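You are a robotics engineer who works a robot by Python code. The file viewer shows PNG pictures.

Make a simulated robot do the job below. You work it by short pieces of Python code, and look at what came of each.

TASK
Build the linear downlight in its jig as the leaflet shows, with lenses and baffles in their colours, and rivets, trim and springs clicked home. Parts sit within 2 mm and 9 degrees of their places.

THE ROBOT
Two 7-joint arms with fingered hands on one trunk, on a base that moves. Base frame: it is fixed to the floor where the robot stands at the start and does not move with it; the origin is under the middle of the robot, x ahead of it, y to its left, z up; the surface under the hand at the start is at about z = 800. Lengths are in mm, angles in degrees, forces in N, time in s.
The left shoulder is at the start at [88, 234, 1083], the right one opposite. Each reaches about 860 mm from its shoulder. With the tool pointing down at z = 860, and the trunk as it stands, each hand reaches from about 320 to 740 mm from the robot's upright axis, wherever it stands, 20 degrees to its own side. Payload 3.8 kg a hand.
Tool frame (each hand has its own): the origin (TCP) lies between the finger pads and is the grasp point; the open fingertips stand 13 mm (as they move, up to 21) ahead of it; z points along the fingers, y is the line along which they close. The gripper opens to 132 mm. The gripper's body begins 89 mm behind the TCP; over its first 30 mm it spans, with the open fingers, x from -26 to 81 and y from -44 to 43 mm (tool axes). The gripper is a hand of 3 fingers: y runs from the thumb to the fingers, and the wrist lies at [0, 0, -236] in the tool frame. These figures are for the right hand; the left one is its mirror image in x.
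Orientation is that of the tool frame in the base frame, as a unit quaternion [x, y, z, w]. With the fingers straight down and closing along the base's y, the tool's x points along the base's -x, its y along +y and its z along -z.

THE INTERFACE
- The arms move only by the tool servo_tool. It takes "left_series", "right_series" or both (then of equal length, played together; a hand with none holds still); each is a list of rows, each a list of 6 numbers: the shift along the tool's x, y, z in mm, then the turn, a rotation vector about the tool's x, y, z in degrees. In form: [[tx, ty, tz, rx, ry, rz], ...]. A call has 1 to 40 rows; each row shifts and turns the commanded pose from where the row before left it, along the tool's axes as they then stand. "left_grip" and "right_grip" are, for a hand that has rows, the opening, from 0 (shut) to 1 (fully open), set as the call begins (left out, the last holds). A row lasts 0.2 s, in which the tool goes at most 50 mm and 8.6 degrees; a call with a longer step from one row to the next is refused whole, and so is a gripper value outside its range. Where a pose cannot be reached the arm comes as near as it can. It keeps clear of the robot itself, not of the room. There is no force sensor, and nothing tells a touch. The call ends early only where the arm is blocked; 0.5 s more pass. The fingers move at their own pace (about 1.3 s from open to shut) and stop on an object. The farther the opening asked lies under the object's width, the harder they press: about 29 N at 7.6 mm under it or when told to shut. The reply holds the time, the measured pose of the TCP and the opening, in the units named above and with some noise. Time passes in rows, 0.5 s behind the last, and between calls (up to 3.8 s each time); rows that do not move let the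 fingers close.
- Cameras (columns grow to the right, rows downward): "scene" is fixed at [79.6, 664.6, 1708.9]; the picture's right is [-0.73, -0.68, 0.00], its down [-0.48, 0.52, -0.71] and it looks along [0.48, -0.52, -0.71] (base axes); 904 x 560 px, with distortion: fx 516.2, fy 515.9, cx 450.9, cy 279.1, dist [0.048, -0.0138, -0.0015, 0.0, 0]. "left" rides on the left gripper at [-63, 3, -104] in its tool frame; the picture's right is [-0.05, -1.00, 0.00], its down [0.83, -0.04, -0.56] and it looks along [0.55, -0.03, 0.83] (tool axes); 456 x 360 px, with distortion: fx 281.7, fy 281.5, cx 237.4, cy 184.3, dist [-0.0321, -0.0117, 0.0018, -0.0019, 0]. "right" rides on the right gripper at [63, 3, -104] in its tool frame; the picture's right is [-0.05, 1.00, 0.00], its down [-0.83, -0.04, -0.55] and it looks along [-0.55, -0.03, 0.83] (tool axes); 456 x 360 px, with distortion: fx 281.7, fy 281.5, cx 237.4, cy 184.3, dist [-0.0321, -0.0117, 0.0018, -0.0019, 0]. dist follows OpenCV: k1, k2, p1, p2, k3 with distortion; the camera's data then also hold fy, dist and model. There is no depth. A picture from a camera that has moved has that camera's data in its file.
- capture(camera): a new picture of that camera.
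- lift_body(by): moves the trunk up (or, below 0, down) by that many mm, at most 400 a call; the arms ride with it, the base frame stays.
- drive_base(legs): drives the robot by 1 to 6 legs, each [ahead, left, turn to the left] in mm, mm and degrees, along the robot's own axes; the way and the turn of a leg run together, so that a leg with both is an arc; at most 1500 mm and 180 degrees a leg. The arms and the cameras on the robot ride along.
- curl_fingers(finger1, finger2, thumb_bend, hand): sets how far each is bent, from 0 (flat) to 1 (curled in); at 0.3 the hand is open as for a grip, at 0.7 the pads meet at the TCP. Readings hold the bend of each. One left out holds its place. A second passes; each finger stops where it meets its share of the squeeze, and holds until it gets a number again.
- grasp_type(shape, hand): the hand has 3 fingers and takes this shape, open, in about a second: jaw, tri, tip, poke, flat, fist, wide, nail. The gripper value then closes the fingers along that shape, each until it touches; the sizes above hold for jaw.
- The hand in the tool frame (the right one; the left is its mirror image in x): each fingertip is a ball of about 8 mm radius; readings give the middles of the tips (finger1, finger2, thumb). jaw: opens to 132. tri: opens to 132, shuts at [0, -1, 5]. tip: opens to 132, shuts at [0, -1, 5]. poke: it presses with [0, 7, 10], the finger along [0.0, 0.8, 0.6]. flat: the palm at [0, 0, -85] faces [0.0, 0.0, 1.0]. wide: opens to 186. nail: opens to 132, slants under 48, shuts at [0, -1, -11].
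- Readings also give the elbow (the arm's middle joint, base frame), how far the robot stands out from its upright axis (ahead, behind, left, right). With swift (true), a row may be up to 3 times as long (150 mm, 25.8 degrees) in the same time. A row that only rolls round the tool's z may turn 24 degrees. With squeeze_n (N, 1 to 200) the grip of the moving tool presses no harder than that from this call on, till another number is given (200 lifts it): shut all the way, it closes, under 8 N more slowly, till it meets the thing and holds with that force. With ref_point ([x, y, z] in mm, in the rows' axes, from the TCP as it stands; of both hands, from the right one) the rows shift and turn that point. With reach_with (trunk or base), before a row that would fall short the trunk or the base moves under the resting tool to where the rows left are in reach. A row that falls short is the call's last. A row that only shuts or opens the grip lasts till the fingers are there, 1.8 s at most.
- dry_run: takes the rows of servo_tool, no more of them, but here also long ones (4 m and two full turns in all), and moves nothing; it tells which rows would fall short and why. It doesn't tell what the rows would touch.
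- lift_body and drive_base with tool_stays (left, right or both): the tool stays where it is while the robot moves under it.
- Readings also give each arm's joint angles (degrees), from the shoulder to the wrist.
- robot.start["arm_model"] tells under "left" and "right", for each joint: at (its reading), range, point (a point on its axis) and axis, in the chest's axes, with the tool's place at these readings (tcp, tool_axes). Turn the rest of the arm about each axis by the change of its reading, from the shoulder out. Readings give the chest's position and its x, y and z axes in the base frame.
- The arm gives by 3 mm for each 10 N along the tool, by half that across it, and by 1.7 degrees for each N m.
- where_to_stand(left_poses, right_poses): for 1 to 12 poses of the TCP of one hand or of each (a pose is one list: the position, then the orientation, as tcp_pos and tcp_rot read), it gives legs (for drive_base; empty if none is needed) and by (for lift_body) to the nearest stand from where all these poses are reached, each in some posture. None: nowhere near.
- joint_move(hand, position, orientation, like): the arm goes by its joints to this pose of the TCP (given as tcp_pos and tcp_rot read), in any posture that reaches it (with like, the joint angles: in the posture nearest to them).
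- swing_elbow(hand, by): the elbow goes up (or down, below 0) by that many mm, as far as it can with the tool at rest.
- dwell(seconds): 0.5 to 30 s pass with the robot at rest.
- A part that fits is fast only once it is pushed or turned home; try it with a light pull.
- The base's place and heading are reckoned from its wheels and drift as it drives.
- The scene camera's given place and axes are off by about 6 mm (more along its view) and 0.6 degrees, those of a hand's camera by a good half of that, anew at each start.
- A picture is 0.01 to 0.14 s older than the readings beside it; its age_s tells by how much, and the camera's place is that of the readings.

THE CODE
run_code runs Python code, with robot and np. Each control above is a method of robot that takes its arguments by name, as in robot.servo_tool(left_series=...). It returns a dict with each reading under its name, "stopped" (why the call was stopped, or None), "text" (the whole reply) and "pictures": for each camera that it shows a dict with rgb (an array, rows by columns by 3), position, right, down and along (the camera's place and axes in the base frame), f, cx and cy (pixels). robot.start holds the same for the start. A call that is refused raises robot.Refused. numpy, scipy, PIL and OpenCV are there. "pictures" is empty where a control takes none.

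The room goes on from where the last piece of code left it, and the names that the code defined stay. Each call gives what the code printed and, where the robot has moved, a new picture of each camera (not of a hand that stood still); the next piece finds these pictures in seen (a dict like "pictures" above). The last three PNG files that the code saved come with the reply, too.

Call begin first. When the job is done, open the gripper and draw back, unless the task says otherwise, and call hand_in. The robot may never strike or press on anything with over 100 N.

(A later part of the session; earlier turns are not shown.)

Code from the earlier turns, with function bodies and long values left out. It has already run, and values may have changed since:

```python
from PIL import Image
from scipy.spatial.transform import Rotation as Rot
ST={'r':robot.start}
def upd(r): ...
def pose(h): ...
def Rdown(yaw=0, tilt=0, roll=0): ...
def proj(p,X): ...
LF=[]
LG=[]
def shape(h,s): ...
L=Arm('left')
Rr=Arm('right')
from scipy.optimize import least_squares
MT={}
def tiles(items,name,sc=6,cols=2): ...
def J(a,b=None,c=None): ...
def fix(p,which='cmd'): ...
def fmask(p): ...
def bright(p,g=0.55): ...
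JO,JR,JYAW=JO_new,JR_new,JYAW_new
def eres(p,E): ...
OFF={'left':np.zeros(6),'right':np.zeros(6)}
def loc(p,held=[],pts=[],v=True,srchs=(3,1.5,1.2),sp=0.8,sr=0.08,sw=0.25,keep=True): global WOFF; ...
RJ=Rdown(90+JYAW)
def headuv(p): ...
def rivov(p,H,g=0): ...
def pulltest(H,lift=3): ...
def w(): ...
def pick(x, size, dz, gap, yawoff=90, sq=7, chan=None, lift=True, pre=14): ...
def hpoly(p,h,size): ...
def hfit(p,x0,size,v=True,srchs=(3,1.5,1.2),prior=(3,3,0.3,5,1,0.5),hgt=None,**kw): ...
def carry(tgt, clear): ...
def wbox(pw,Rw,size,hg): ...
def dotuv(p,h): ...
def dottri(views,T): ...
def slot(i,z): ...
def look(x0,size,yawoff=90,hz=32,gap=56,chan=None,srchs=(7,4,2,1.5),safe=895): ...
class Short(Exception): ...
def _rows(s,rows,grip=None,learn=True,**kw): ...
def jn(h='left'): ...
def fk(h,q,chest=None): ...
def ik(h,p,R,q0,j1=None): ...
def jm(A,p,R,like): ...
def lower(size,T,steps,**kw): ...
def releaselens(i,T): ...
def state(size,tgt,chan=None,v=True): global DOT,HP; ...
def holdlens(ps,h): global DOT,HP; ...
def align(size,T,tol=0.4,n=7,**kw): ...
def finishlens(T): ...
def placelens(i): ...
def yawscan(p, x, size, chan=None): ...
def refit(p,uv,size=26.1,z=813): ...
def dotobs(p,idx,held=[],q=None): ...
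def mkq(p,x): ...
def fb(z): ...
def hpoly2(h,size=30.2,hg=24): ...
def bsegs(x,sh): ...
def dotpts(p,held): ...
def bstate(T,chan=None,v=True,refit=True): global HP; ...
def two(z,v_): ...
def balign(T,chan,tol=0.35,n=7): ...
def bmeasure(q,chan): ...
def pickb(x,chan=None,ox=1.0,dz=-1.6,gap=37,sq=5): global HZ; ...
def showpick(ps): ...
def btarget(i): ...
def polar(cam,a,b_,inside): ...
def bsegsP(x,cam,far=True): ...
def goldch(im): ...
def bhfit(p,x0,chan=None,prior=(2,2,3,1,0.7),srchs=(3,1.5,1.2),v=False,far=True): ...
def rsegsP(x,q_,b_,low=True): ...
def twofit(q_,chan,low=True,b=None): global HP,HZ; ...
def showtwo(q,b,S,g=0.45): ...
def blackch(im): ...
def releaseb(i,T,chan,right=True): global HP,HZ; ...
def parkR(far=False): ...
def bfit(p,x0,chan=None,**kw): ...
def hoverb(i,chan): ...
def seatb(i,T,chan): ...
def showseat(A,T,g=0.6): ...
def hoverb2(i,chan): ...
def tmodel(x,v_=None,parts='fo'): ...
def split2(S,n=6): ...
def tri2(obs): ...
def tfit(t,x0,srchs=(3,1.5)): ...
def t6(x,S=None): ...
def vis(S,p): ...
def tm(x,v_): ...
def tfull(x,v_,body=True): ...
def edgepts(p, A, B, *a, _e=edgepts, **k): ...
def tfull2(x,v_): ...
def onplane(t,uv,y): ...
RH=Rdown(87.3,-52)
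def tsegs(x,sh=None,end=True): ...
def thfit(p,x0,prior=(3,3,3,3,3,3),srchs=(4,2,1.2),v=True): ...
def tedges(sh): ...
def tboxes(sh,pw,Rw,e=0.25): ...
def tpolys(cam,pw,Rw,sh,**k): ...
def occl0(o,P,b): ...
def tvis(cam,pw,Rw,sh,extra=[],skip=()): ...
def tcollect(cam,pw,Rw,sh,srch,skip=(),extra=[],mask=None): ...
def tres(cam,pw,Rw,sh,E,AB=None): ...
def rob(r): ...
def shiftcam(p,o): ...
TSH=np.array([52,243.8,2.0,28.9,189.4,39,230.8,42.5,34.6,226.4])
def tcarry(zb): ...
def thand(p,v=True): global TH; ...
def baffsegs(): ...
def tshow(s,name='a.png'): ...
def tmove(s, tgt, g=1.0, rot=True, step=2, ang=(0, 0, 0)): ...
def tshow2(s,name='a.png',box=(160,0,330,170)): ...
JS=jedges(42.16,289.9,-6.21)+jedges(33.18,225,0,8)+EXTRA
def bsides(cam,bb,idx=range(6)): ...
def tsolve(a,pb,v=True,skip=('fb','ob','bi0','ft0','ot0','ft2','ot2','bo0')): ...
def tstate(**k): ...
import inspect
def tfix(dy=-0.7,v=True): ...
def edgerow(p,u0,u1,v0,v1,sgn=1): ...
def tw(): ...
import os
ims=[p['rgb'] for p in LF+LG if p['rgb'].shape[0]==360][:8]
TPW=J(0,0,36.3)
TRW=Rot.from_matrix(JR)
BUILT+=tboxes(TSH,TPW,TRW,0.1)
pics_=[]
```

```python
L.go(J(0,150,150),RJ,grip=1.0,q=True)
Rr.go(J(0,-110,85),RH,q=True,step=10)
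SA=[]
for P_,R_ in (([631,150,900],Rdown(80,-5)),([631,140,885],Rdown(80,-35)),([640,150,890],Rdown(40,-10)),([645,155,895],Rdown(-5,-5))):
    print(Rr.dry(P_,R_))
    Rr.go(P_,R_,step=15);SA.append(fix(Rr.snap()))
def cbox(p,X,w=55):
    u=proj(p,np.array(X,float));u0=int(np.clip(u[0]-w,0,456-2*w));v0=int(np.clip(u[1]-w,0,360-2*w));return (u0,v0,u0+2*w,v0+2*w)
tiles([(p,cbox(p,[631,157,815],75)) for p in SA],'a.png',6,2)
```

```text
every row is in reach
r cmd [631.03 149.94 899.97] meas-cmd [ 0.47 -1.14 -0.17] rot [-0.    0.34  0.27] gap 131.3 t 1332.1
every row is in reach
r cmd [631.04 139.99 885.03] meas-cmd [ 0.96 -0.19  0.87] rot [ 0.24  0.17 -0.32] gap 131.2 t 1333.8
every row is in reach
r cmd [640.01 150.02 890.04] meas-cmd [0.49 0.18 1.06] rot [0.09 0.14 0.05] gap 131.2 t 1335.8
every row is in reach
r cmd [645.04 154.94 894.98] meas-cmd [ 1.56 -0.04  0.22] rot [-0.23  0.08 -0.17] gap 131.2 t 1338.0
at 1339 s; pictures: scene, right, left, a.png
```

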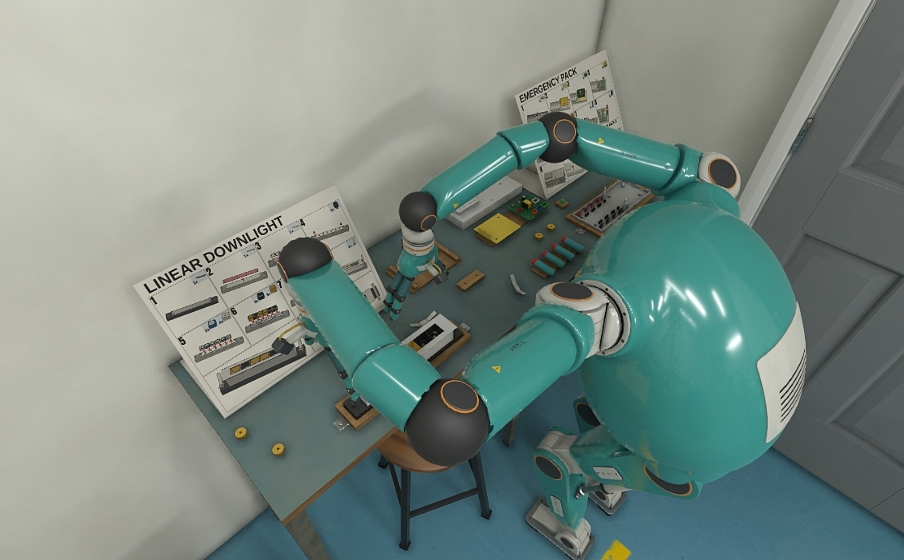

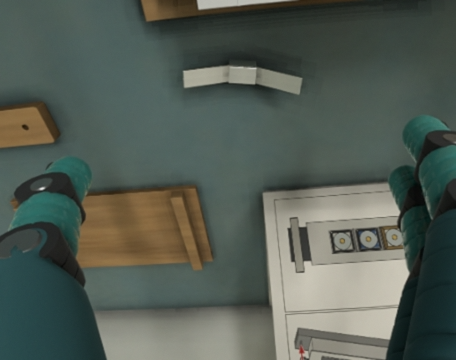

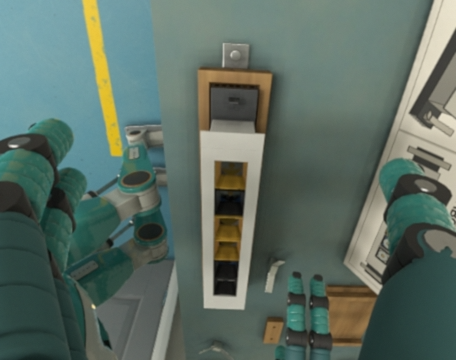

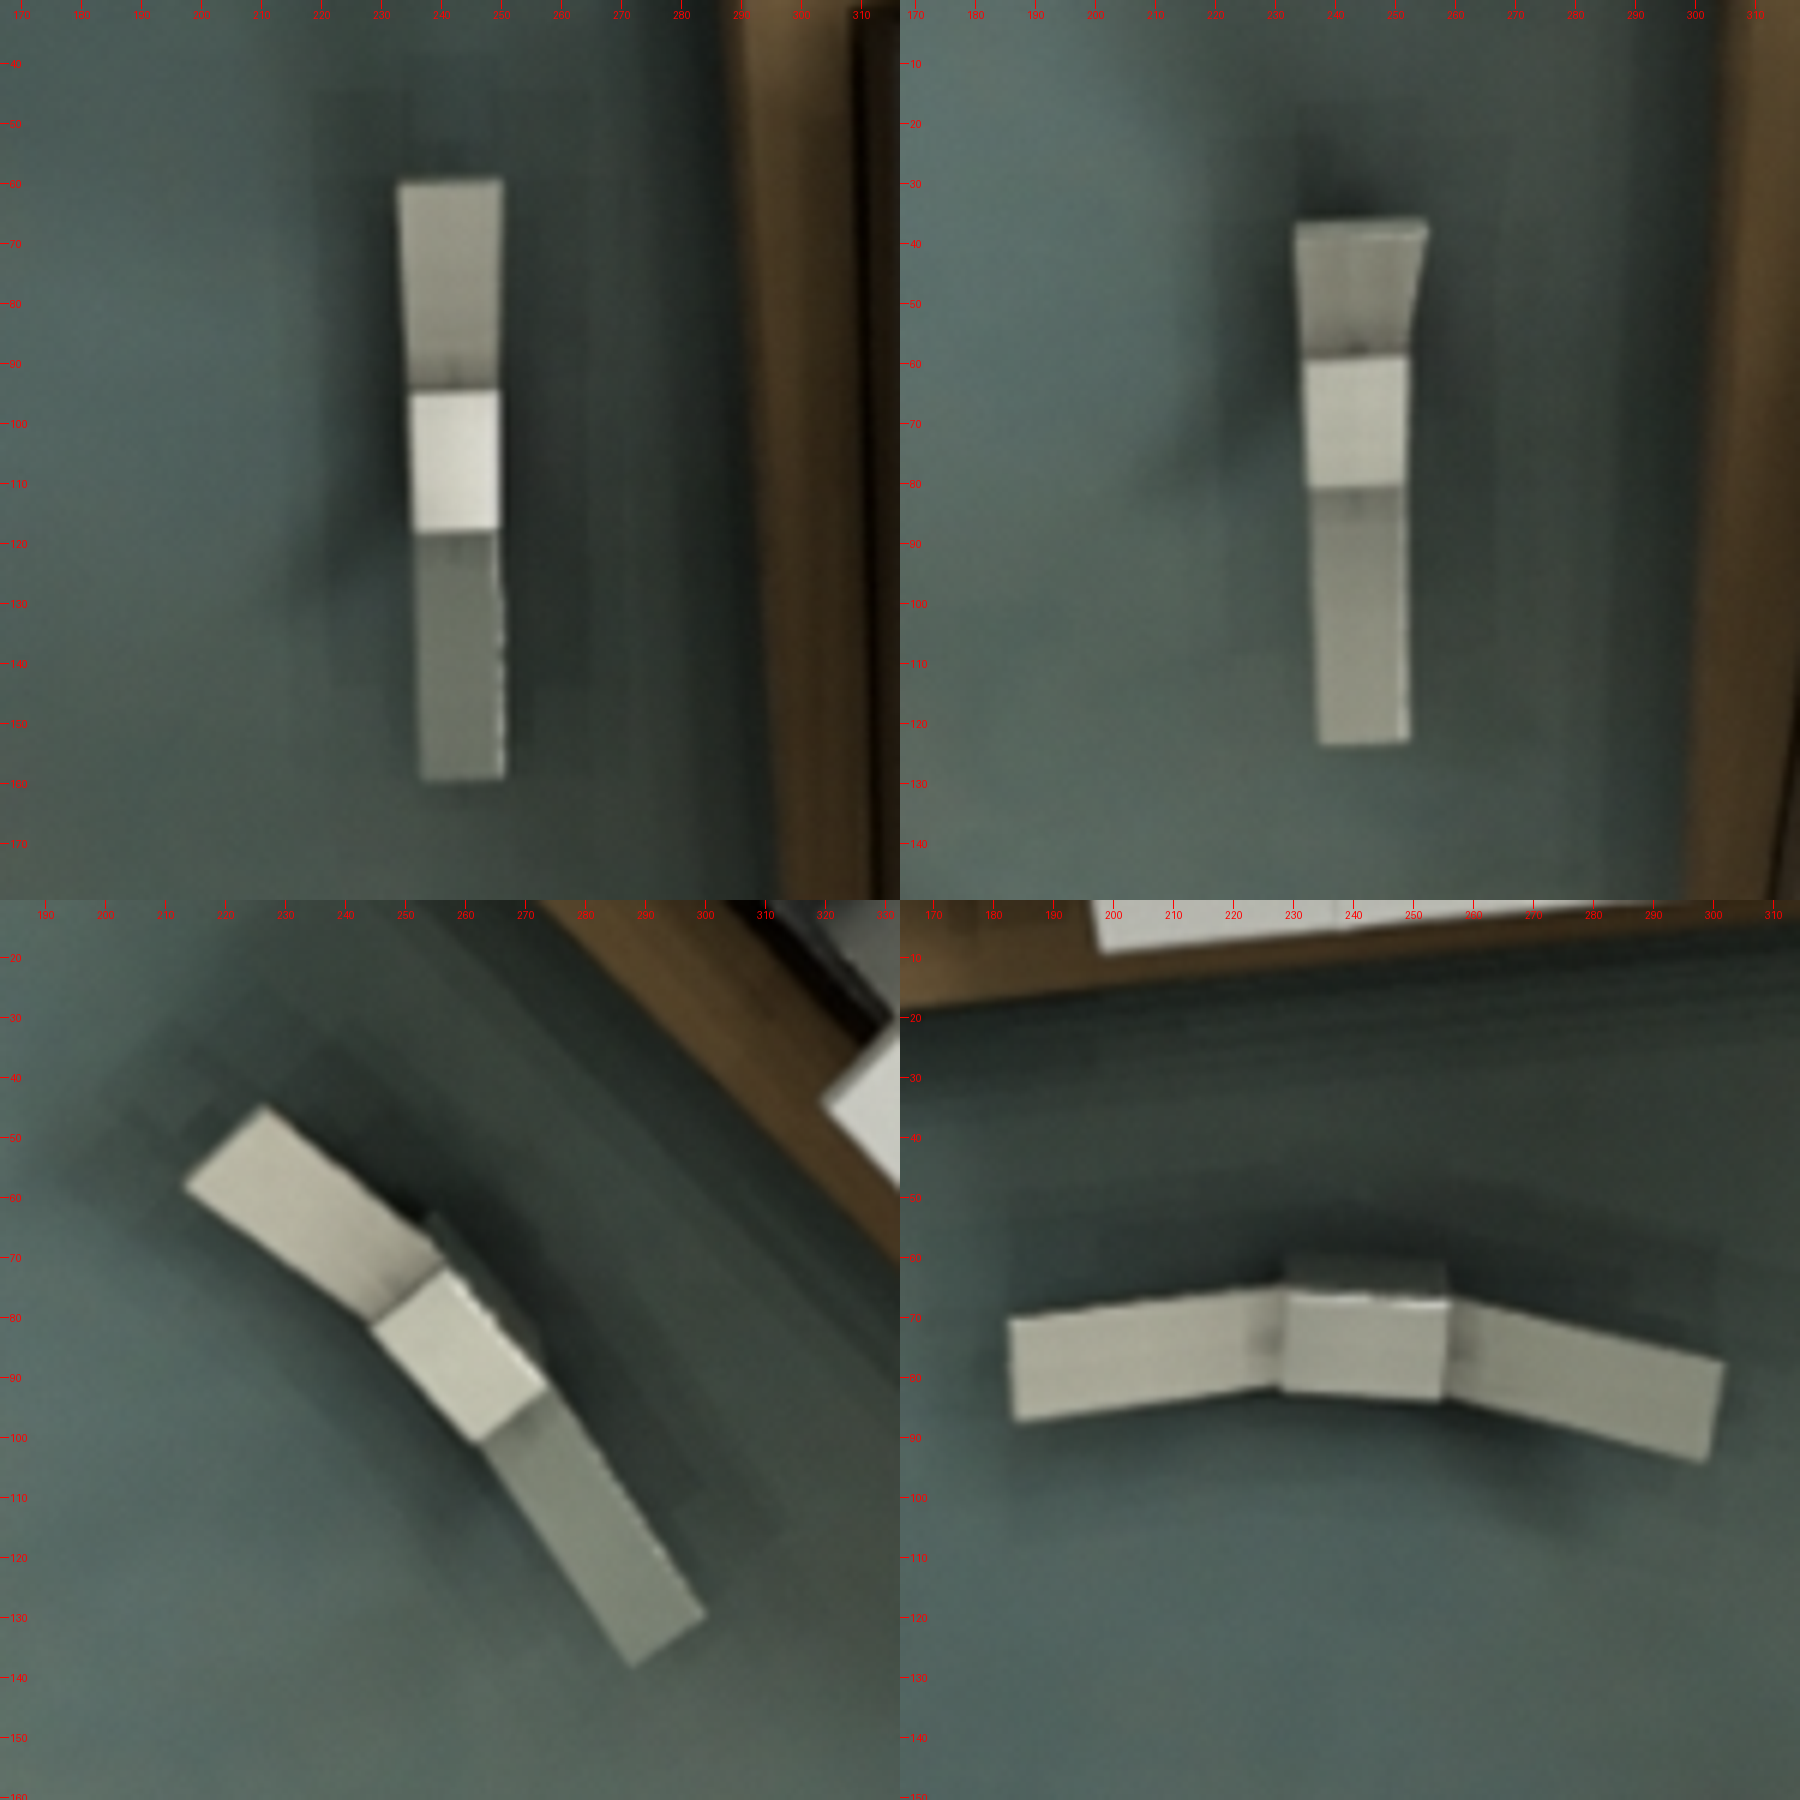

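```python
SB_=[]
Rr.go([620,60,920],Rdown(40,-10),step=20,q=True)
for P_,R_ in (([548,-85,900],Rdown(70,-5)),([548,-85,875],Rdown(70,-30)),([552,-65,858],Rdown(70,-50))):
    print(Rr.dry(P_,R_))
    Rr.go(P_,R_,step=15);SB_.append(fix(Rr.snap()))
tiles([(p,cbox(p,[545,-85,815],100)) for p in SB_],'a.png',4,2)
```

```text
every row is in reach
r cmd [547.96 -85.01 899.95] meas-cmd [-1.16  0.61 -0.35] rot [ 0.18 -0.04 -0.14] gap 131.2 t 1342.8
every row is in reach
STOPPED: stopped in row 4 (right hand): the arm was blocked; the commanded pose is now the measured one
!! ['stopped in row 4 (right hand): the arm was blocked; the commanded pose is now the measured one']
Traceback (most recent call last):
  File "code210", line 5, in <module>
    Rr.go(P_,R_,step=15);SB_.append(fix(Rr.snap()))
    ~~~~~^^^^^^^^^^^^^^^
  File "code14", line 34, in go
    r=s.rows(mkrows(s.p,s.R,p1,R1,step,astep,n),grip,learn,**kw)
  File "code115", line 6, in _rows
    if r.get('stopped') or 'short' in r['text']: raise Short(s.h)
                                                 ^^^^^^^^^^^^^^^^
Short: right
at 1347 s; pictures: scene, right
```

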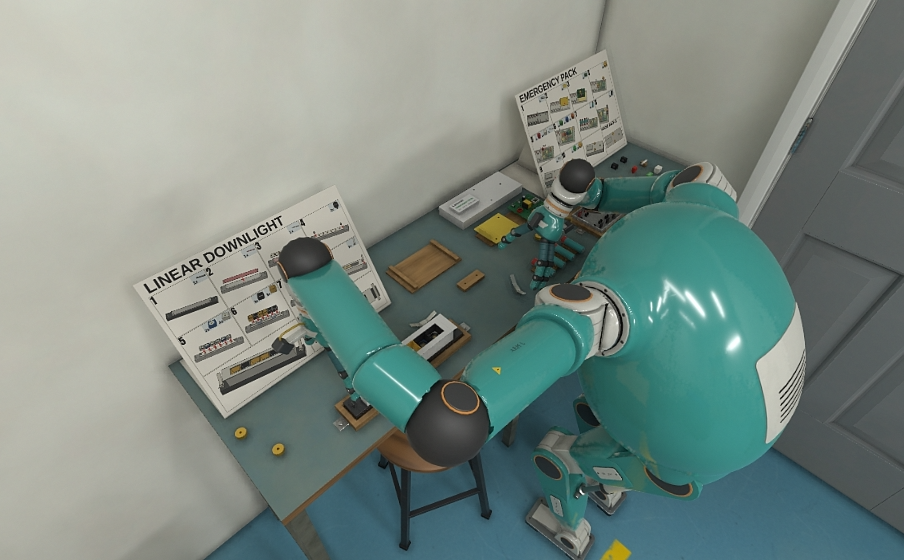

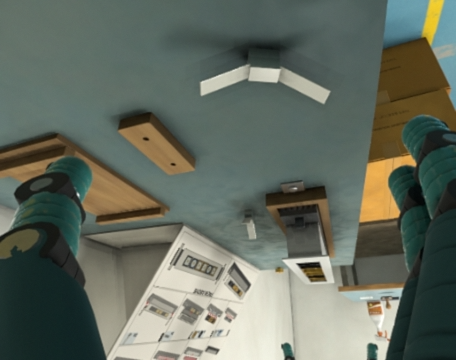

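```python
r=ST['r'];print(r['text'])
jn('right')
print({k:v for k,v in r.items() if 'elbow' in k or 'chest' in k})
print([ (j['at'],j['range']) for j in robot.start['arm_model']['right']['joints']] if 'joints' in robot.start['arm_model']['right'] else robot.start['arm_model']['right'])
sc1=seen['scene']
tiles([(sc1,(480,110,720,320))],'a.png',6,1)
```

```text
time: 1347.4
left_tcp_pos: [575.9, 418.5, 981.2]
left_tcp_rot: [-0.69, 0.724, 0.001, -0.001]
left_finger_gap: 131.1
left_shape: jaw
left_bend: [0.3, 0.3, 0.3]
left_fingertips: [[-12.3, 74.3, 4.7], [11.7, 74.2, 5.1], [-0.6, -74.6, 3.6]]
left_joint angles: [102.0, 124.7, -68.5, 108.8, -68.2, 93.8, 8.9]
left_elbow: [280.5, 454.0, 1185.8]
right_tcp_pos: [550.4, -81.0, 880.0]
right_tcp_rot: [-0.565, 0.784, 0.143, 0.216]
right_finger_gap: 131.2
right_shape: jaw
right_bend: [0.3, 0.3, 0.31]
right_fingertips: [[11.8, 73.9, 5.3], [-12.5, 73.7, 5.7], [-0.1, -76.1, 4.2]]
right_joint angles: [73.3, 33.0, -33.9, 143.7, -115.6, 106.4, 117.7]
right_elbow: [554.2, -415.5, 888.0]
right joints allow a turn about the tool's z of: [60.0, -290.0]
trunk travel left (down, up): [-374.0, 108.0]
robot x, y, heading: [216.4, -86.6, -0.1]
stands out: [445.0, 280.0, 607.0, 405.0]
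chest position: [257.0, -87.2, 1073.1]
chest axes: [[0.8919, -0.0015, -0.4522], [0.0016, 1.0, -0.0002], [0.4522, -0.0006, 0.8919]]
stopped in row 4 (right hand): the arm was blocked; the commanded pose is now the measured one
[73.3, 33.0, -33.9, 143.7, -115.6, 106.4, 117.7] [554.2, -415.5, 888.0]
{'left_elbow': [280.5, 454.0, 1185.8], 'right_elbow': [554.2, -415.5, 888.0], 'chest position': [257.0, -87.2, 1073.1], 'chest axes': [[0.8919, -0.0015, -0.4522], [0.0016, 1.0, -0.0002], [0.4522, -0.0006, 0.8919]]}
{'at': [122.9, 68.38, -55.06, 98.59, -68.94, 115.16, 155.44], 'range': [[-66.0, 170.0], [-23.0, 147.0], [-147.0, 147.0], [2.0, 144.0], [-164.0, 164.0], [-115.0, 115.0], [-172.0, 172.0]], 'point': [[20.0, -173.9, 0.0], [37.1, -233.6, 30.1], [88.0, -295.9, 83.8], [213.4, -419.5, 228.1], [243.5, -356.6, 299.4], [272.7, -190.0, 410.5], [297.5, -190.0, 361.4]], 'axis': [[0.0, -0.9553, 0.2955], [0.5432, -0.2481, -0.8021], [0.5262, -0.6439, 0.5555], [-0.82, -0.2111, 0.532], [0.1442, 0.8233, 0.549], [-0.8115, 0.4158, -0.4105], [0.4513, -0.0004, -0.8924]], 'slides': [False, False, False, False, False, False, False], 'tcp': [379.4, -190.1, 199.6], 'tool_axes': [[-0.8924, 0.0001, -0.4513], [0.0003, 1.0, -0.0003], [0.4513, -0.0004, -0.8924]]}
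at 1347 s; pictures: a.png
```

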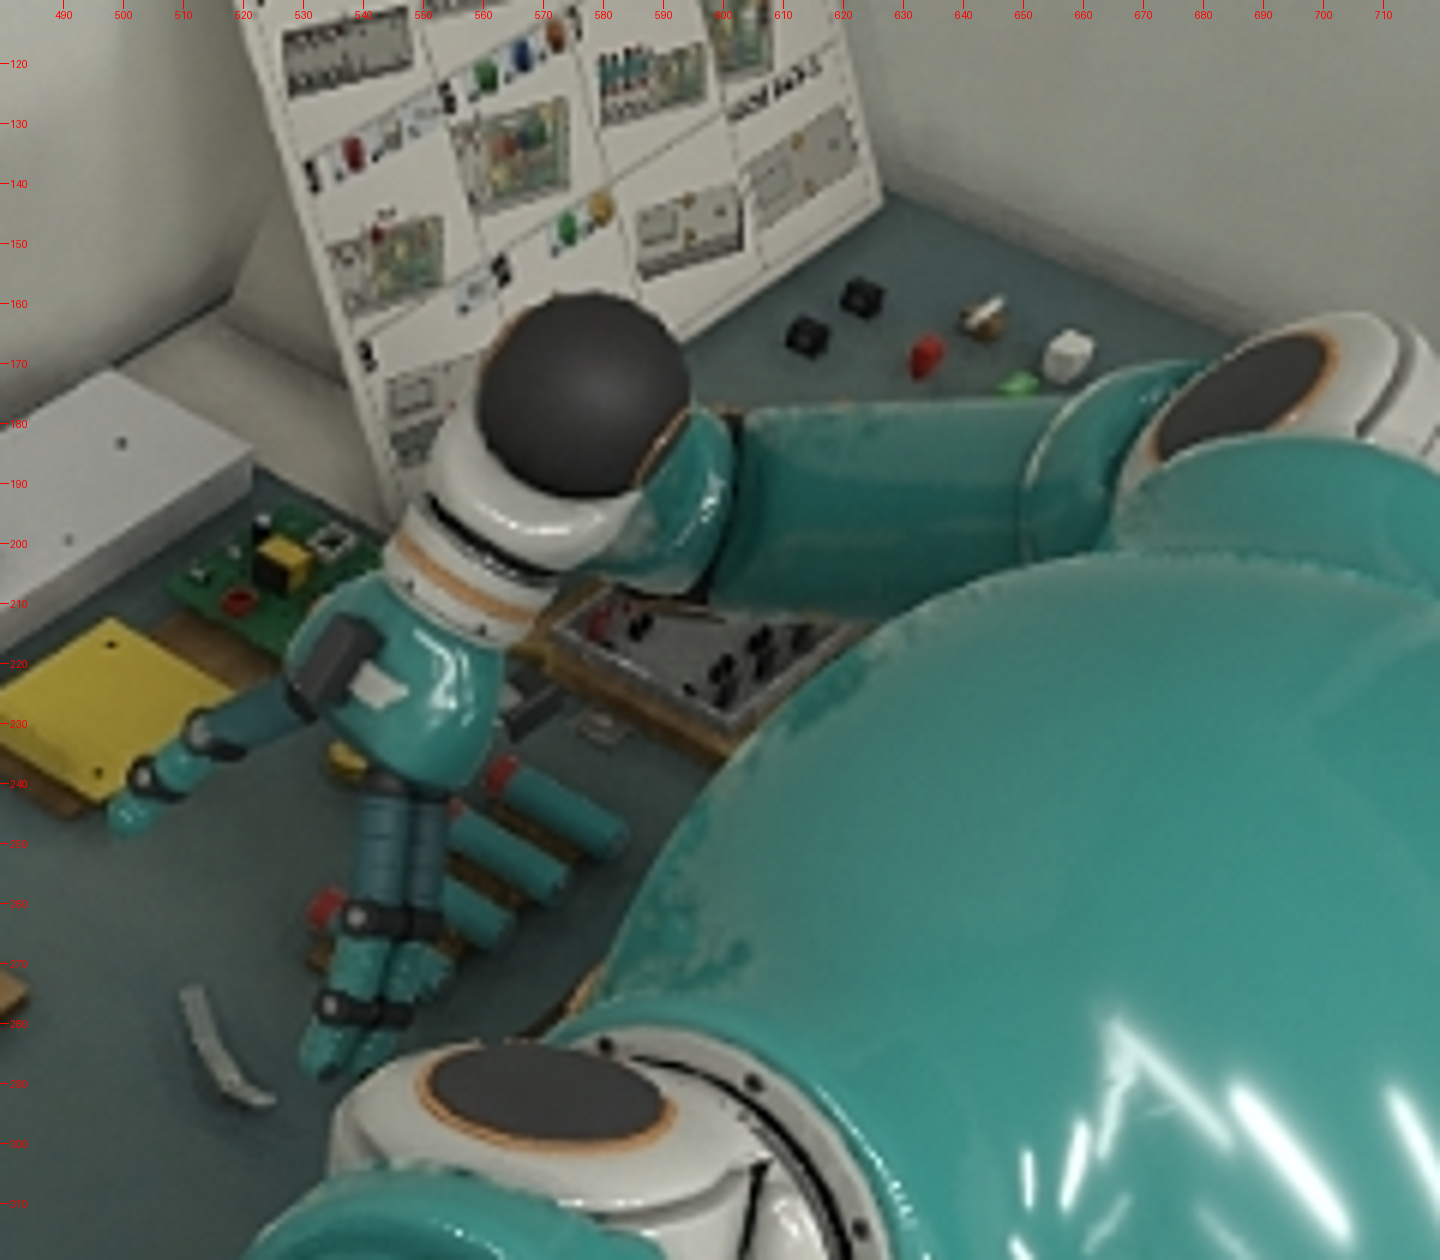

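```python
r=upd(robot.swing_elbow(hand='right',by=200));print(r.get('stopped'));jn('right')
Rr.sync();print(Rr.p,pose('right')[0])
sc2=robot.capture(camera='scene')['pictures']['scene']
print(os.listdir('pics')[:10],len(os.listdir('pics')))
sc0=robot.start['pictures']['scene']
tiles([(sc0,(500,130,700,290)),(sc2,(500,130,700,290))],'a.png',4,2)
```

```text
None
[74.7, 34.9, -35.5, 143.8, -114.8, 104.1, 118.9] [560.0, -423.6, 900.0]
[550.6 -80.9 880.1] [550.6 -80.9 880.1]
['1583_right.json', '1658_left.png', '459_right.png', '001_scene.png', '371_right.json', '1658_scene.png', '2120_left.json', '938_right.png', '1320_left.json', '609_left.json'] 2310
at 1348 s; pictures: scene, a.png
```

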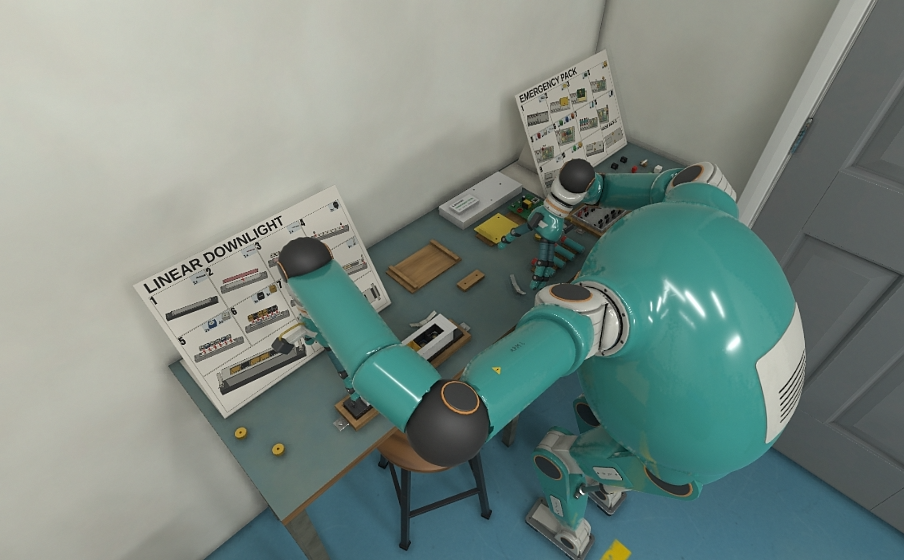

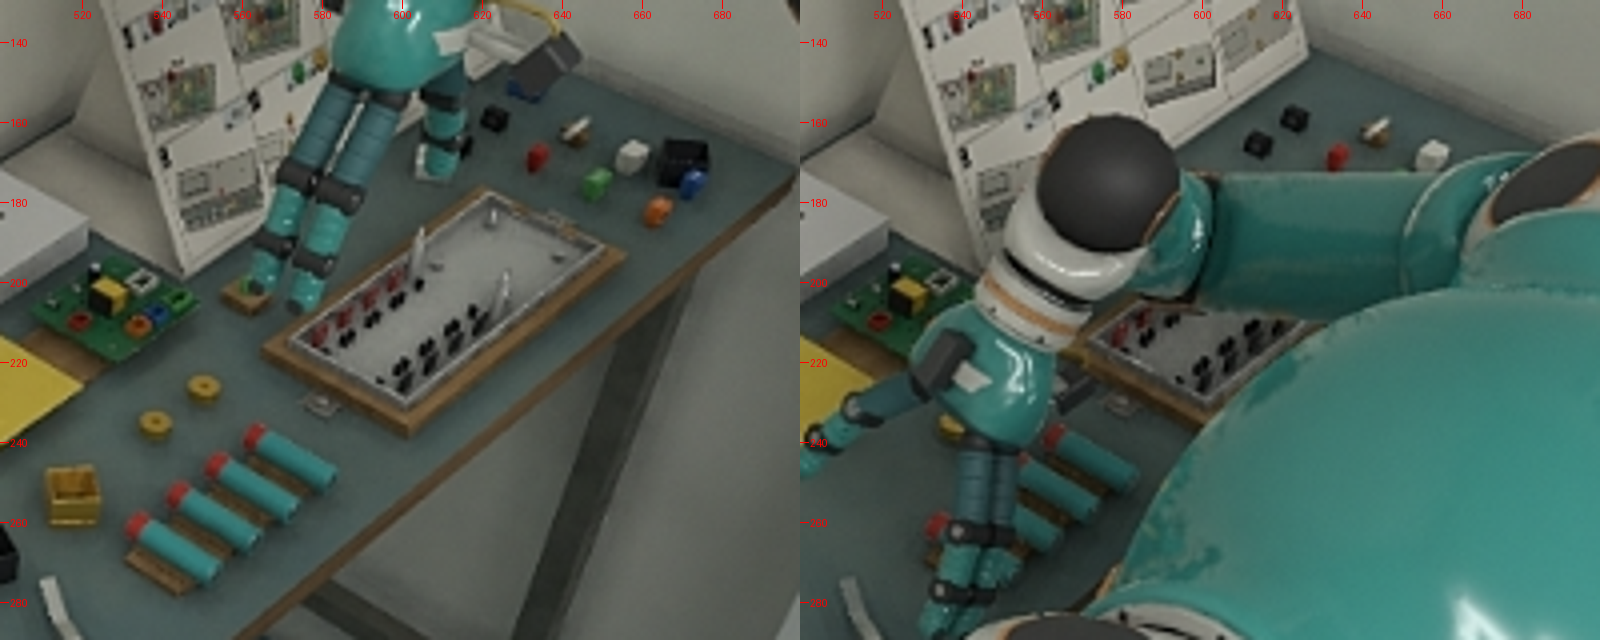

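```python
def el(h='right'): return np.array(ST['r'][h+'_elbow'])
z0=el()[2]
for P_,R_ in (([552,-75,895],Rr.R),([556,-62,910],Rdown(70,-24)),([565,-45,925],Rdown(70,-16)),([580,-20,940],Rdown(70,-8))):
    Rr.go(P_,R_,step=6,astep=3,q=True,learn=False);jn('right')
    if el()[2]<z0-4: print('elbow sinks');break
    z0=el()[2]
r=upd(robot.swing_elbow(hand='right',by=150));jn('right')
sc2=robot.capture(camera='scene')['pictures']['scene']
tiles([(sc0,(500,130,700,290)),(sc2,(500,130,700,290))],'a.png',4,2)
```

```text
[80.8, 38.1, -37.9, 143.0, -110.8, 100.1, 122.7] [576.0, -429.0, 931.7]
[92.7, 38.4, -44.3, 136.5, -102.9, 98.5, 128.7] [605.0, -408.3, 990.3]
[104.8, 36.3, -50.8, 126.8, -94.3, 98.2, 129.9] [619.9, -375.9, 1047.0]
[114.5, 31.7, -57.6, 113.4, -87.4, 98.7, 126.4] [627.0, -330.8, 1093.1]
[142.3, 40.3, -89.3, 113.9, -69.7, 67.8, 120.2] [586.8, -344.1, 1240.3]
at 1355 s; pictures: scene, right, a.png
```

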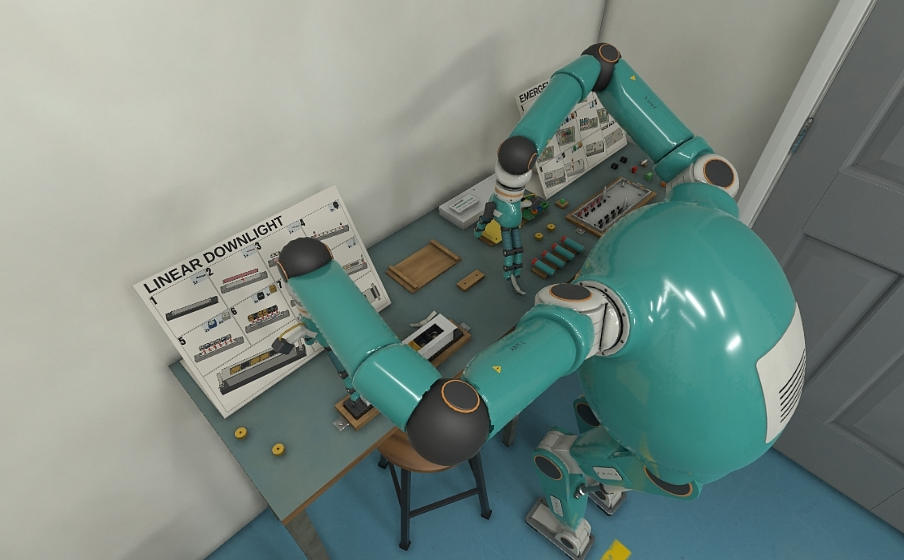

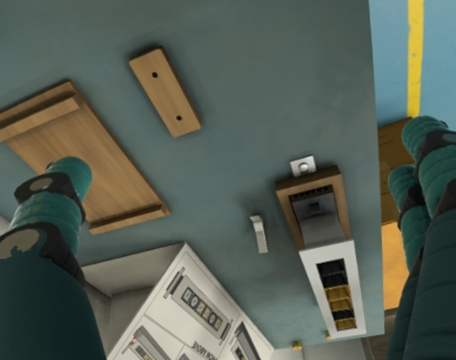

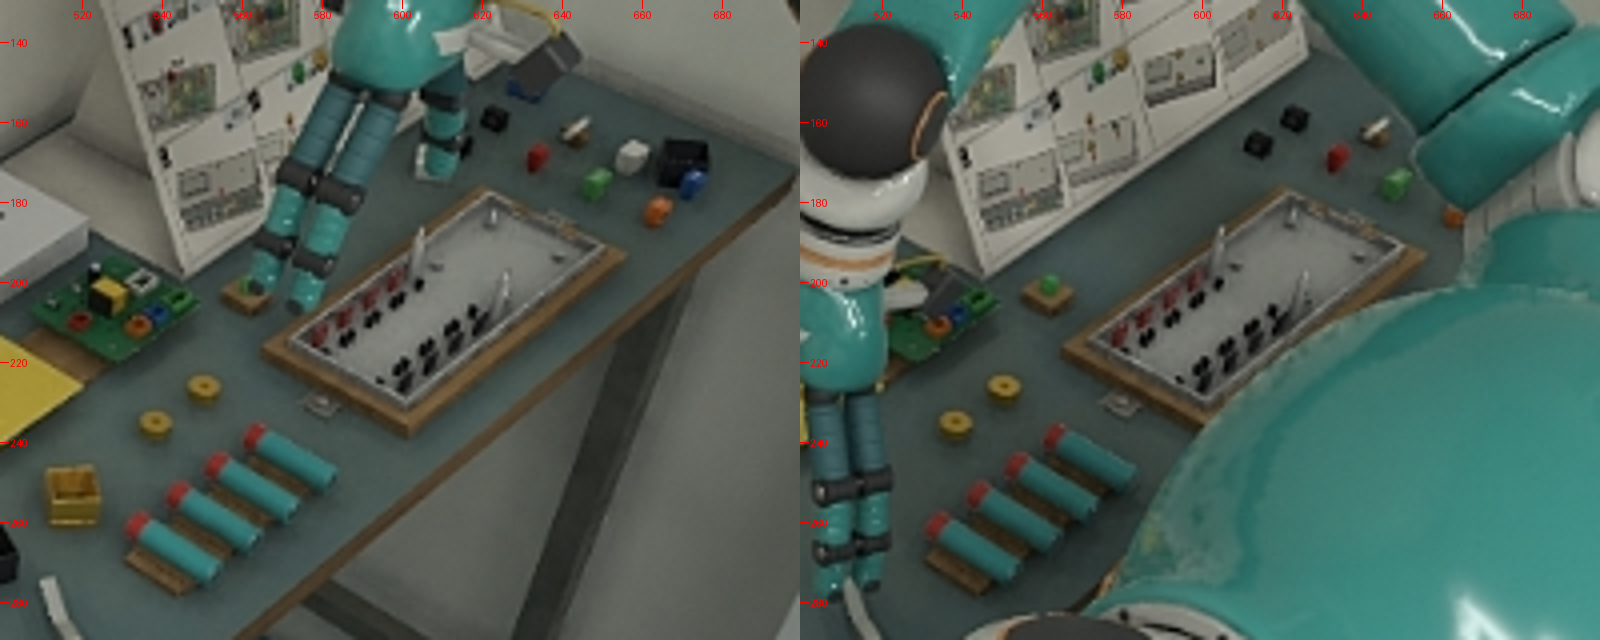

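```python
def sgo(A,P,R,step=15,astep=6,zmin=1020,chunk=2,**k):
    # move in short calls and stop if the elbow sinks
    P=np.array(P,float);p0,R0=A.p.copy(),A.R;rv=(R*R0.inv()).as_rotvec()
    n=max(1,int(np.ceil(max(np.linalg.norm(P-p0)/step,np.degrees(np.linalg.norm(rv))/astep)/chunk)))
    for i in range(1,n+1):
        A.go(p0+(P-p0)*i/n,Rot.from_rotvec(rv*i/n)*R0,step=step,astep=astep,q=True,**k)
        if el(A.h)[2]<zmin:
            jn(A.h);raise RuntimeError('elbow low')
    A.rep();jn(A.h)
# spring model; frame: origin at the middle of the block's foot, x along the wings, y across, z up
def spts(sh):
    bl,w,hb,hr,xt,ht,t=sh;d=np.array([xt-bl/2,ht-hr]);d/=np.linalg.norm(d);n=np.array([d[1],-d[0]])*t
    return bl,w,hb,hr,xt,ht,n
def sedges(sh,pw,Rw,cam,inner=True):
    bl,w,hb,hr,xt,ht,n=spts(sh);o=Rw.inv().apply(cam['position']-pw);S=[]
    def add(a,b,ins,tag,pol=True):
        a,b,ins=[pw+Rw.apply(np.array(v,float)) for v in (a,b,ins)];S.append((a,b,polar(cam,a,b,ins) if pol else 0,tag))
    for sx in (1,-1):
        ins=[sx*(xt+bl/2)/2,0,(hr+ht)/2]
        for sy in (1,-1):
            dx,dz=(n if sy*o[1]>w/2 else (0,0))
            add([sx*(bl/2+dx+1.5),sy*w/2,hr+dz+0.8*(ht-hr)/(xt-bl/2)*1.5/0.8],[sx*(xt+dx),sy*w/2,ht+dz],ins,'ws')
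        d=np.array([xt-bl/2,ht-hr]);face=(np.array([sx*o[0]-xt,o[2]-ht])@d)>0
        dx,dz=(n if face else (0,0))
        add([sx*(xt+dx),-w/2,ht+dz],[sx*(xt+dx),w/2,ht+dz],ins,'we')
        if inner: add([sx*bl/2,-w/2,hb],[sx*bl/2,w/2,hb],[0,0,hb],'be')
    for sy in (1,-1): add([-bl/2,sy*w/2,hb],[bl/2,sy*w/2,hb],[0,0,hb],'bs')
    return S
def spolys(sh,pw,Rw):
    bl,w,hb,hr,xt,ht,n=spts(sh);P=[]
    P.append([[-bl/2,-w/2,hb],[bl/2,-w/2,hb],[bl/2,w/2,hb],[-bl/2,w/2,hb],[-bl/2,-w/2,hb]])
    P.append([[-bl/2,-w/2,0],[bl/2,-w/2,0],[bl/2,w/2,0],[-bl/2,w/2,0],[-bl/2,-w/2,0]])
    for sx in (1,-1):P.append([[sx*bl/2,-w/2,hr],[sx*xt,-w/2,ht],[sx*xt,w/2,ht],[sx*bl/2,w/2,hr]])
    return [pw+Rw.apply(np.array(p,float)) for p in P]
Rz=lambda a:Rot.from_euler('z',a,degrees=True)
# first guess from corner picks
cor=[tri2([(SA[0],(233,59.5)),(SA[2],(213,58)),(SA[3],(183.5,87))]),tri2([(SA[0],(250.5,159)),(SA[2],(300.3,129.3)),(SA[3],(304.8,77.5))]),
     tri2([(SA[0],(234.5,95)),(SA[2],(244,81.5)),(SA[3],(231,82))]),tri2([(SA[0],(249.8,117.5)),(SA[2],(273.8,91.5)),(SA[3],(259,67))])]
print(cor)
```

```text
[(array([629.11, 124.06, 826.82]), array([ 0.4, -0. , -0.2, -0.2,  0.4,  0.4])), (array([633.81, 193.98, 824.01]), array([-0.5, -0. ,  0.3,  0.3, -0.3, -0.4])), (array([635.23, 150.22, 809.92]), array([-0.4, -0.5,  0.6,  0.6, -0.4, -0.3])), (array([628.64, 168.71, 810.27]), array([-0.5,  0. ,  0.5, -0.1, -0.3,  0.1]))]
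at 1355 s; pictures: none, as the robot has not moved
```

```python
def shift(p,d):
    q=dict(p);q['position']=p['position']+d;return q
def sfit(views,x0,sh0,freesh=True,srchs=(4,2.5,1.5,1.2),camsig=0.5,tilt=False,v=True,zs=1e-3):
    nv=len(views);x=np.r_[x0,sh0,np.zeros(3*nv)];xx=x.copy()
    sg=np.r_[20,20,zs,20,(5,5) if tilt else (1e-3,1e-3),[5,5,5,5,5,5,0.5] if freesh else [1e-3]*7,[camsig]*(3*nv)]
    PW=lambda x:(x[:3],Rot.from_euler('ZYX',x[3:6],degrees=True))
    for sr in srchs:
        E=[]
        for i,p in enumerate(views):
            q=shift(p,x[13+3*i:16+3*i]);m=fmask(p)
            for j,sg_ in enumerate(sedges(x[6:13],*PW(x),q)):
                e=edgepts(q,sg_[0],sg_[1],sr,mask=m,trim=0.15,pol=sg_[2])
                if e:E.append((i,j,np.array([k[0] for k in e]),np.array([k[1] for k in e])))
        def f(x):
            Q=[shift(p,x[13+3*i:16+3*i]) for i,p in enumerate(views)];M=[sedges(x[6:13],*PW(x),q) for q in Q];r=[]
            for i,j,ss,uv in E:
                A,B=M[i][j][:2];r.append(eres(Q[i],[A+np.outer(ss,B-A),np.tile((B-A)/np.linalg.norm(B-A),(len(ss),1)),uv]))
            f.r=np.concatenate(r);return np.r_[rob(f.r),(x-xx)/sg]
        x=least_squares(f,x).x;f(x)
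    if v:print('pose',x[:6],'shape',x[6:13],'cams',x[13:],'n',len(f.r),'med',round(float(np.median(abs(f.r))),2))
    return x
SV_=[loc(p,keep=False) for p in SA]
xs=sfit(SV_,[631.6,159.2,799.5,80,0,0],[17,9.8,11,9.5,35,26,1.2])
def sshow(views,x,sh,name='a.png',w=75,sc=6,cols=2,g=1):
    pw,Rw=x[:3],Rot.from_euler('ZYX',x[3:6],degrees=True)
    tiles([(bright(p,g),cbox(p,pw+[0,0,12],w),spolys(sh,pw,Rw)) for p in views],name,sc,cols)
sshow([shift(p,xs[13+3*i:16+3*i]) for i,p in enumerate(SV_)],xs,xs[6:13],g=0.7)
```

```text
loc r [-0.34 -0.87 -0.85 -0.02  0.01 -0.18] wood [ 0.31 -0.15 -0.08] sd [0.14 0.14 0.29] n 235 med 0.16
loc r [ 0.8   1.11 -1.45 -0.    0.   -0.13] wood [0.64 0.17 0.27] sd [0.21 0.49 0.59] n 127 med 0.14
loc r [ 0.52  0.6  -0.79 -0.   -0.    0.02] wood [-0.03  0.17  0.03] sd [0.13 0.8  0.79] n 97 med 0.06
loc r [ 0.65  0.59 -0.81 -0.   -0.    0.01] wood [0.   0.17 0.04] sd [0.31 0.8  0.8 ] n 72 med 0.07
pose [633.47 155.44 799.5   78.06  -0.    -0.  ] shape [15.28 12.4  13.53  7.25 33.62 25.29  1.17] cams [ 0.46  0.5   0.23 -0.32  0.   -0.04 -0.12 -0.46 -0.14 -0.02 -0.04 -0.04] n 112 med 0.1
at 1355 s; pictures: a.png
```

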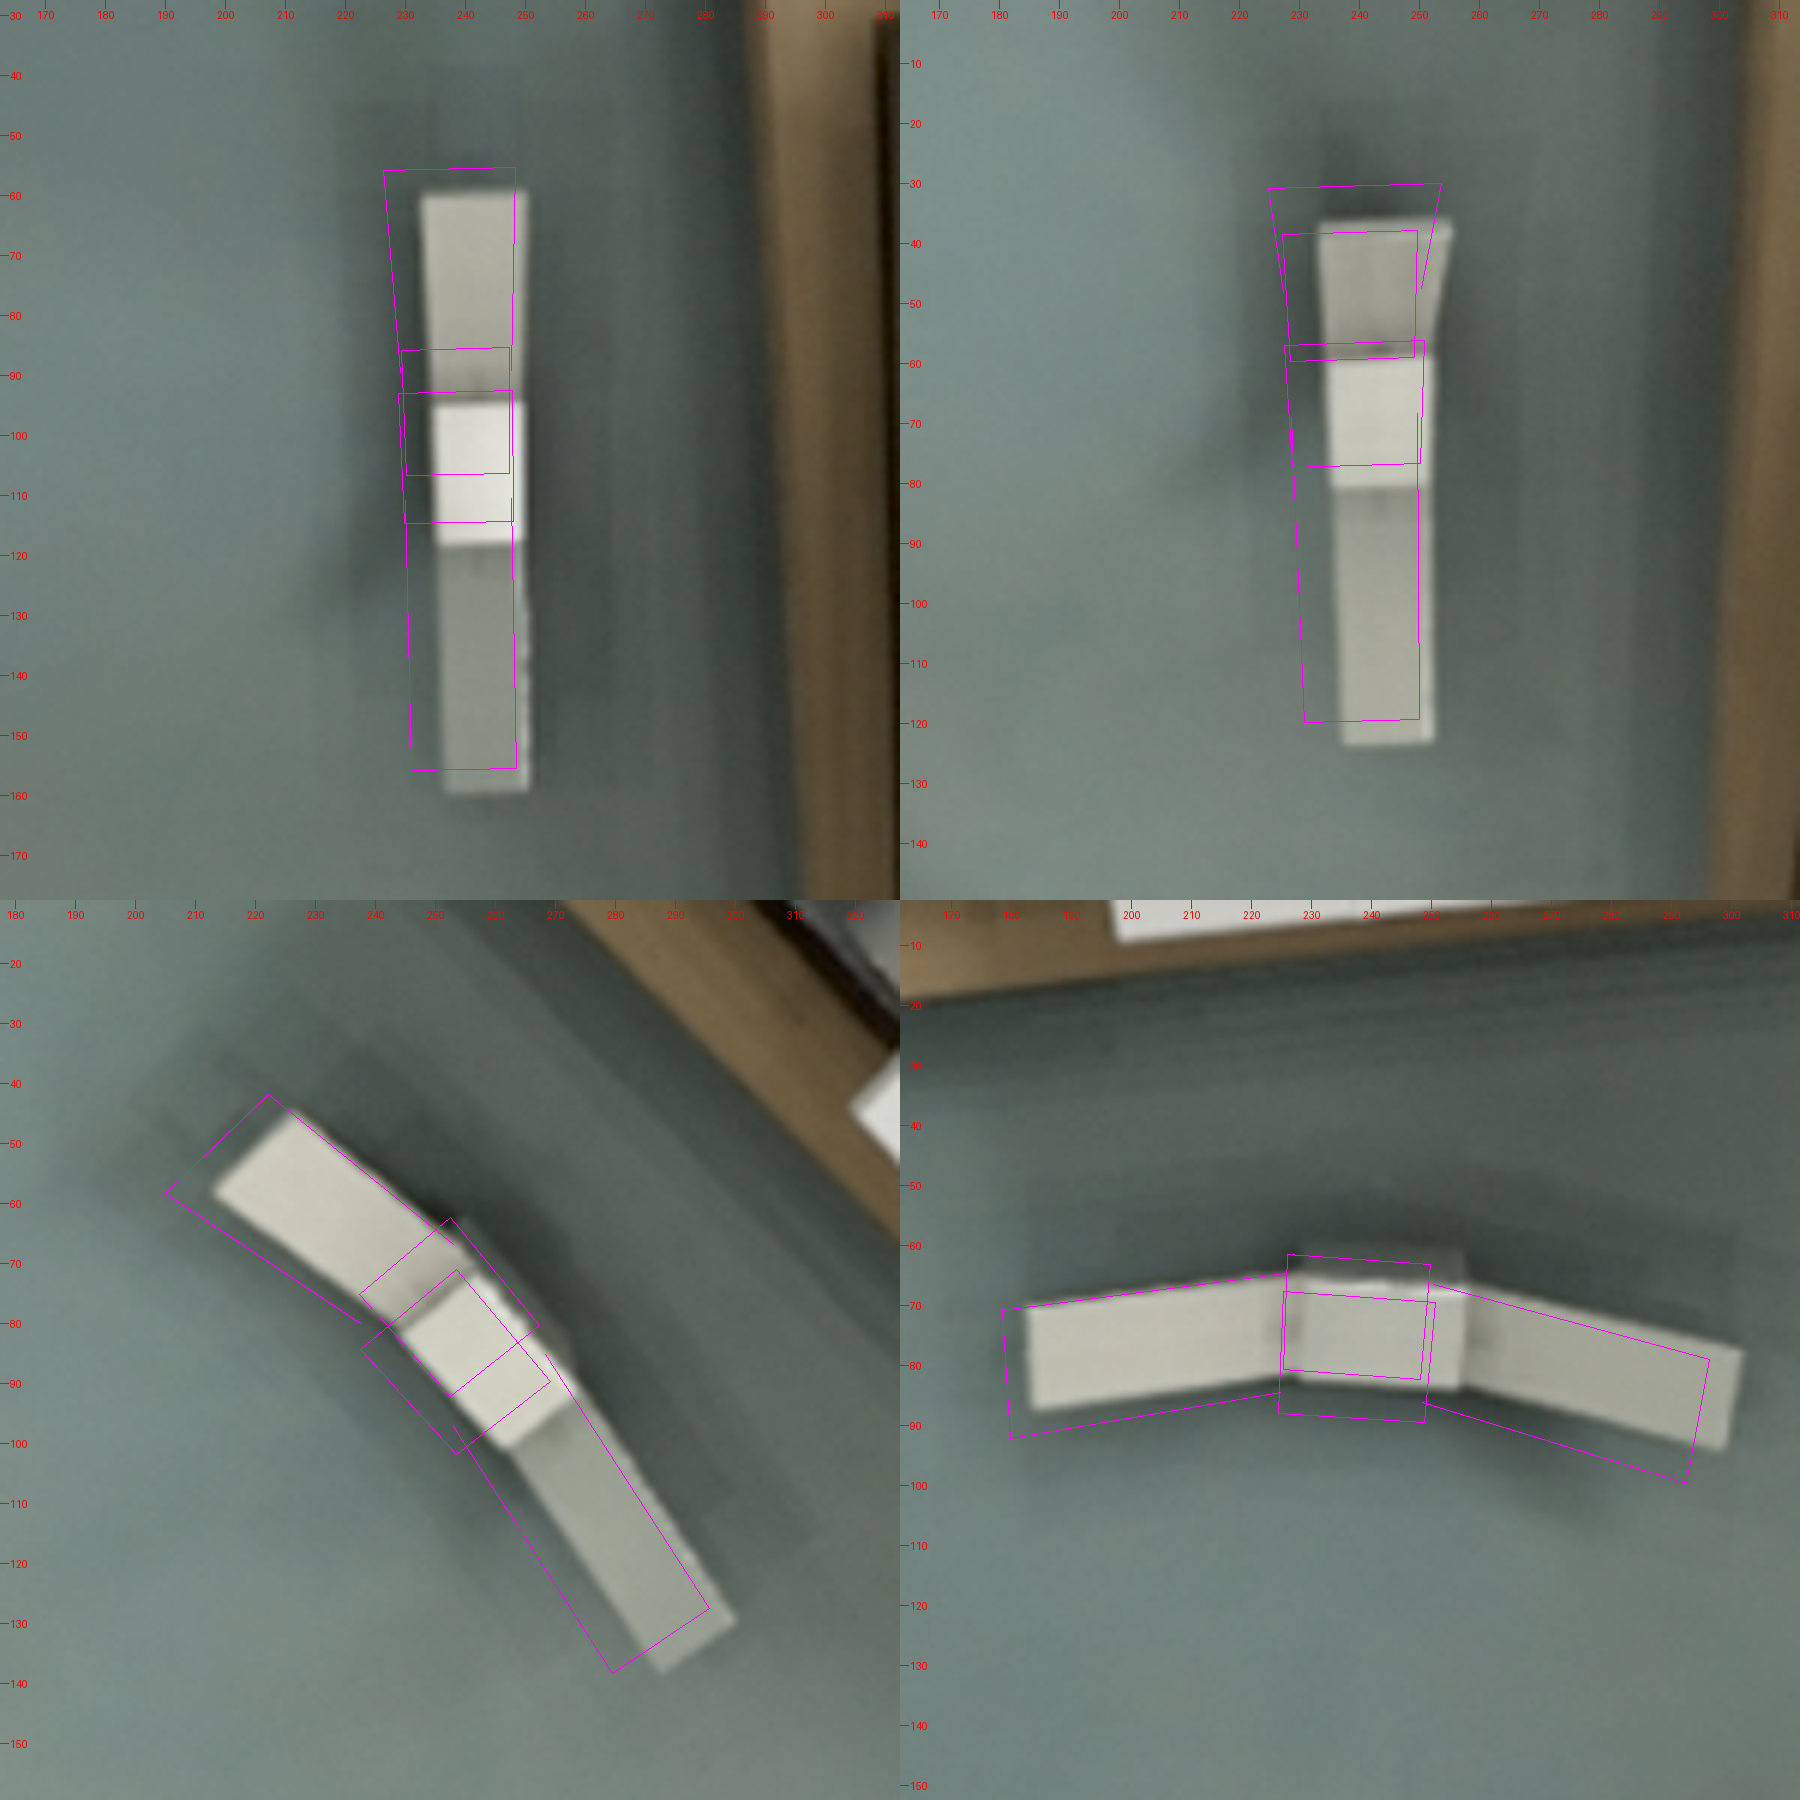

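```python
def sedges(sh,pw,Rw,cam,inner=True):
    bl,w,hb,hr,xt,ht,n=spts(sh);o=Rw.inv().apply(cam['position']-pw);S=[];M=Rw.as_matrix();sl=(ht-hr)/(xt-bl/2)
    def add(a,b,ins,tag,pol=True):
        a,b,ins=pw+np.array([a,b,ins],float)@M.T;S.append((a,b,-polar(cam,a,b,ins) if pol else 0,tag))
    for sx in (1,-1):
        ins=[sx*(xt+bl/2)/2,0,(hr+ht)/2]
        for sy in (1,-1):
            dx,dz=(n if sy*o[1]>w/2 else (0,0))
            add([sx*(bl/2+dx+1.5),sy*w/2,hr+dz+sl*1.5],[sx*(xt+dx),sy*w/2,ht+dz],ins,'ws')
        d=np.array([xt-bl/2,ht-hr]);face=(np.array([sx*o[0]-xt,o[2]-ht])@d)>0
        dx,dz=(n if face else (0,0))
        add([sx*(xt+dx),-w/2,ht+dz],[sx*(xt+dx),w/2,ht+dz],ins,'we')
        if inner: add([sx*bl/2,-w/2,hb],[sx*bl/2,w/2,hb],[0,0,hb],'be')
    for sy in (1,-1): add([-bl/2,sy*w/2,hb],[bl/2,sy*w/2,hb],[0,0,hb],'bs')
    return S
xs=sfit(SA,[631.6,159.2,799.5,78.5,0,0],[17,9.8,11,9.5,35,26,1.2],camsig=0.7)
sshow([shift(p,xs[13+3*i:16+3*i]) for i,p in enumerate(SA)],xs,xs[6:13],g=0.7)
```

```text
pose [631.26 158.26 799.5   78.68  -0.     0.  ] shape [16.35  9.88 13.8  11.79 33.67 27.16  0.52] cams [-0.16 -0.33 -0.07  0.03  0.24 -0.37  0.05 -0.19  0.11  0.08  0.29  0.21] n 512 med 0.11
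at 1355 s; pictures: a.png
```

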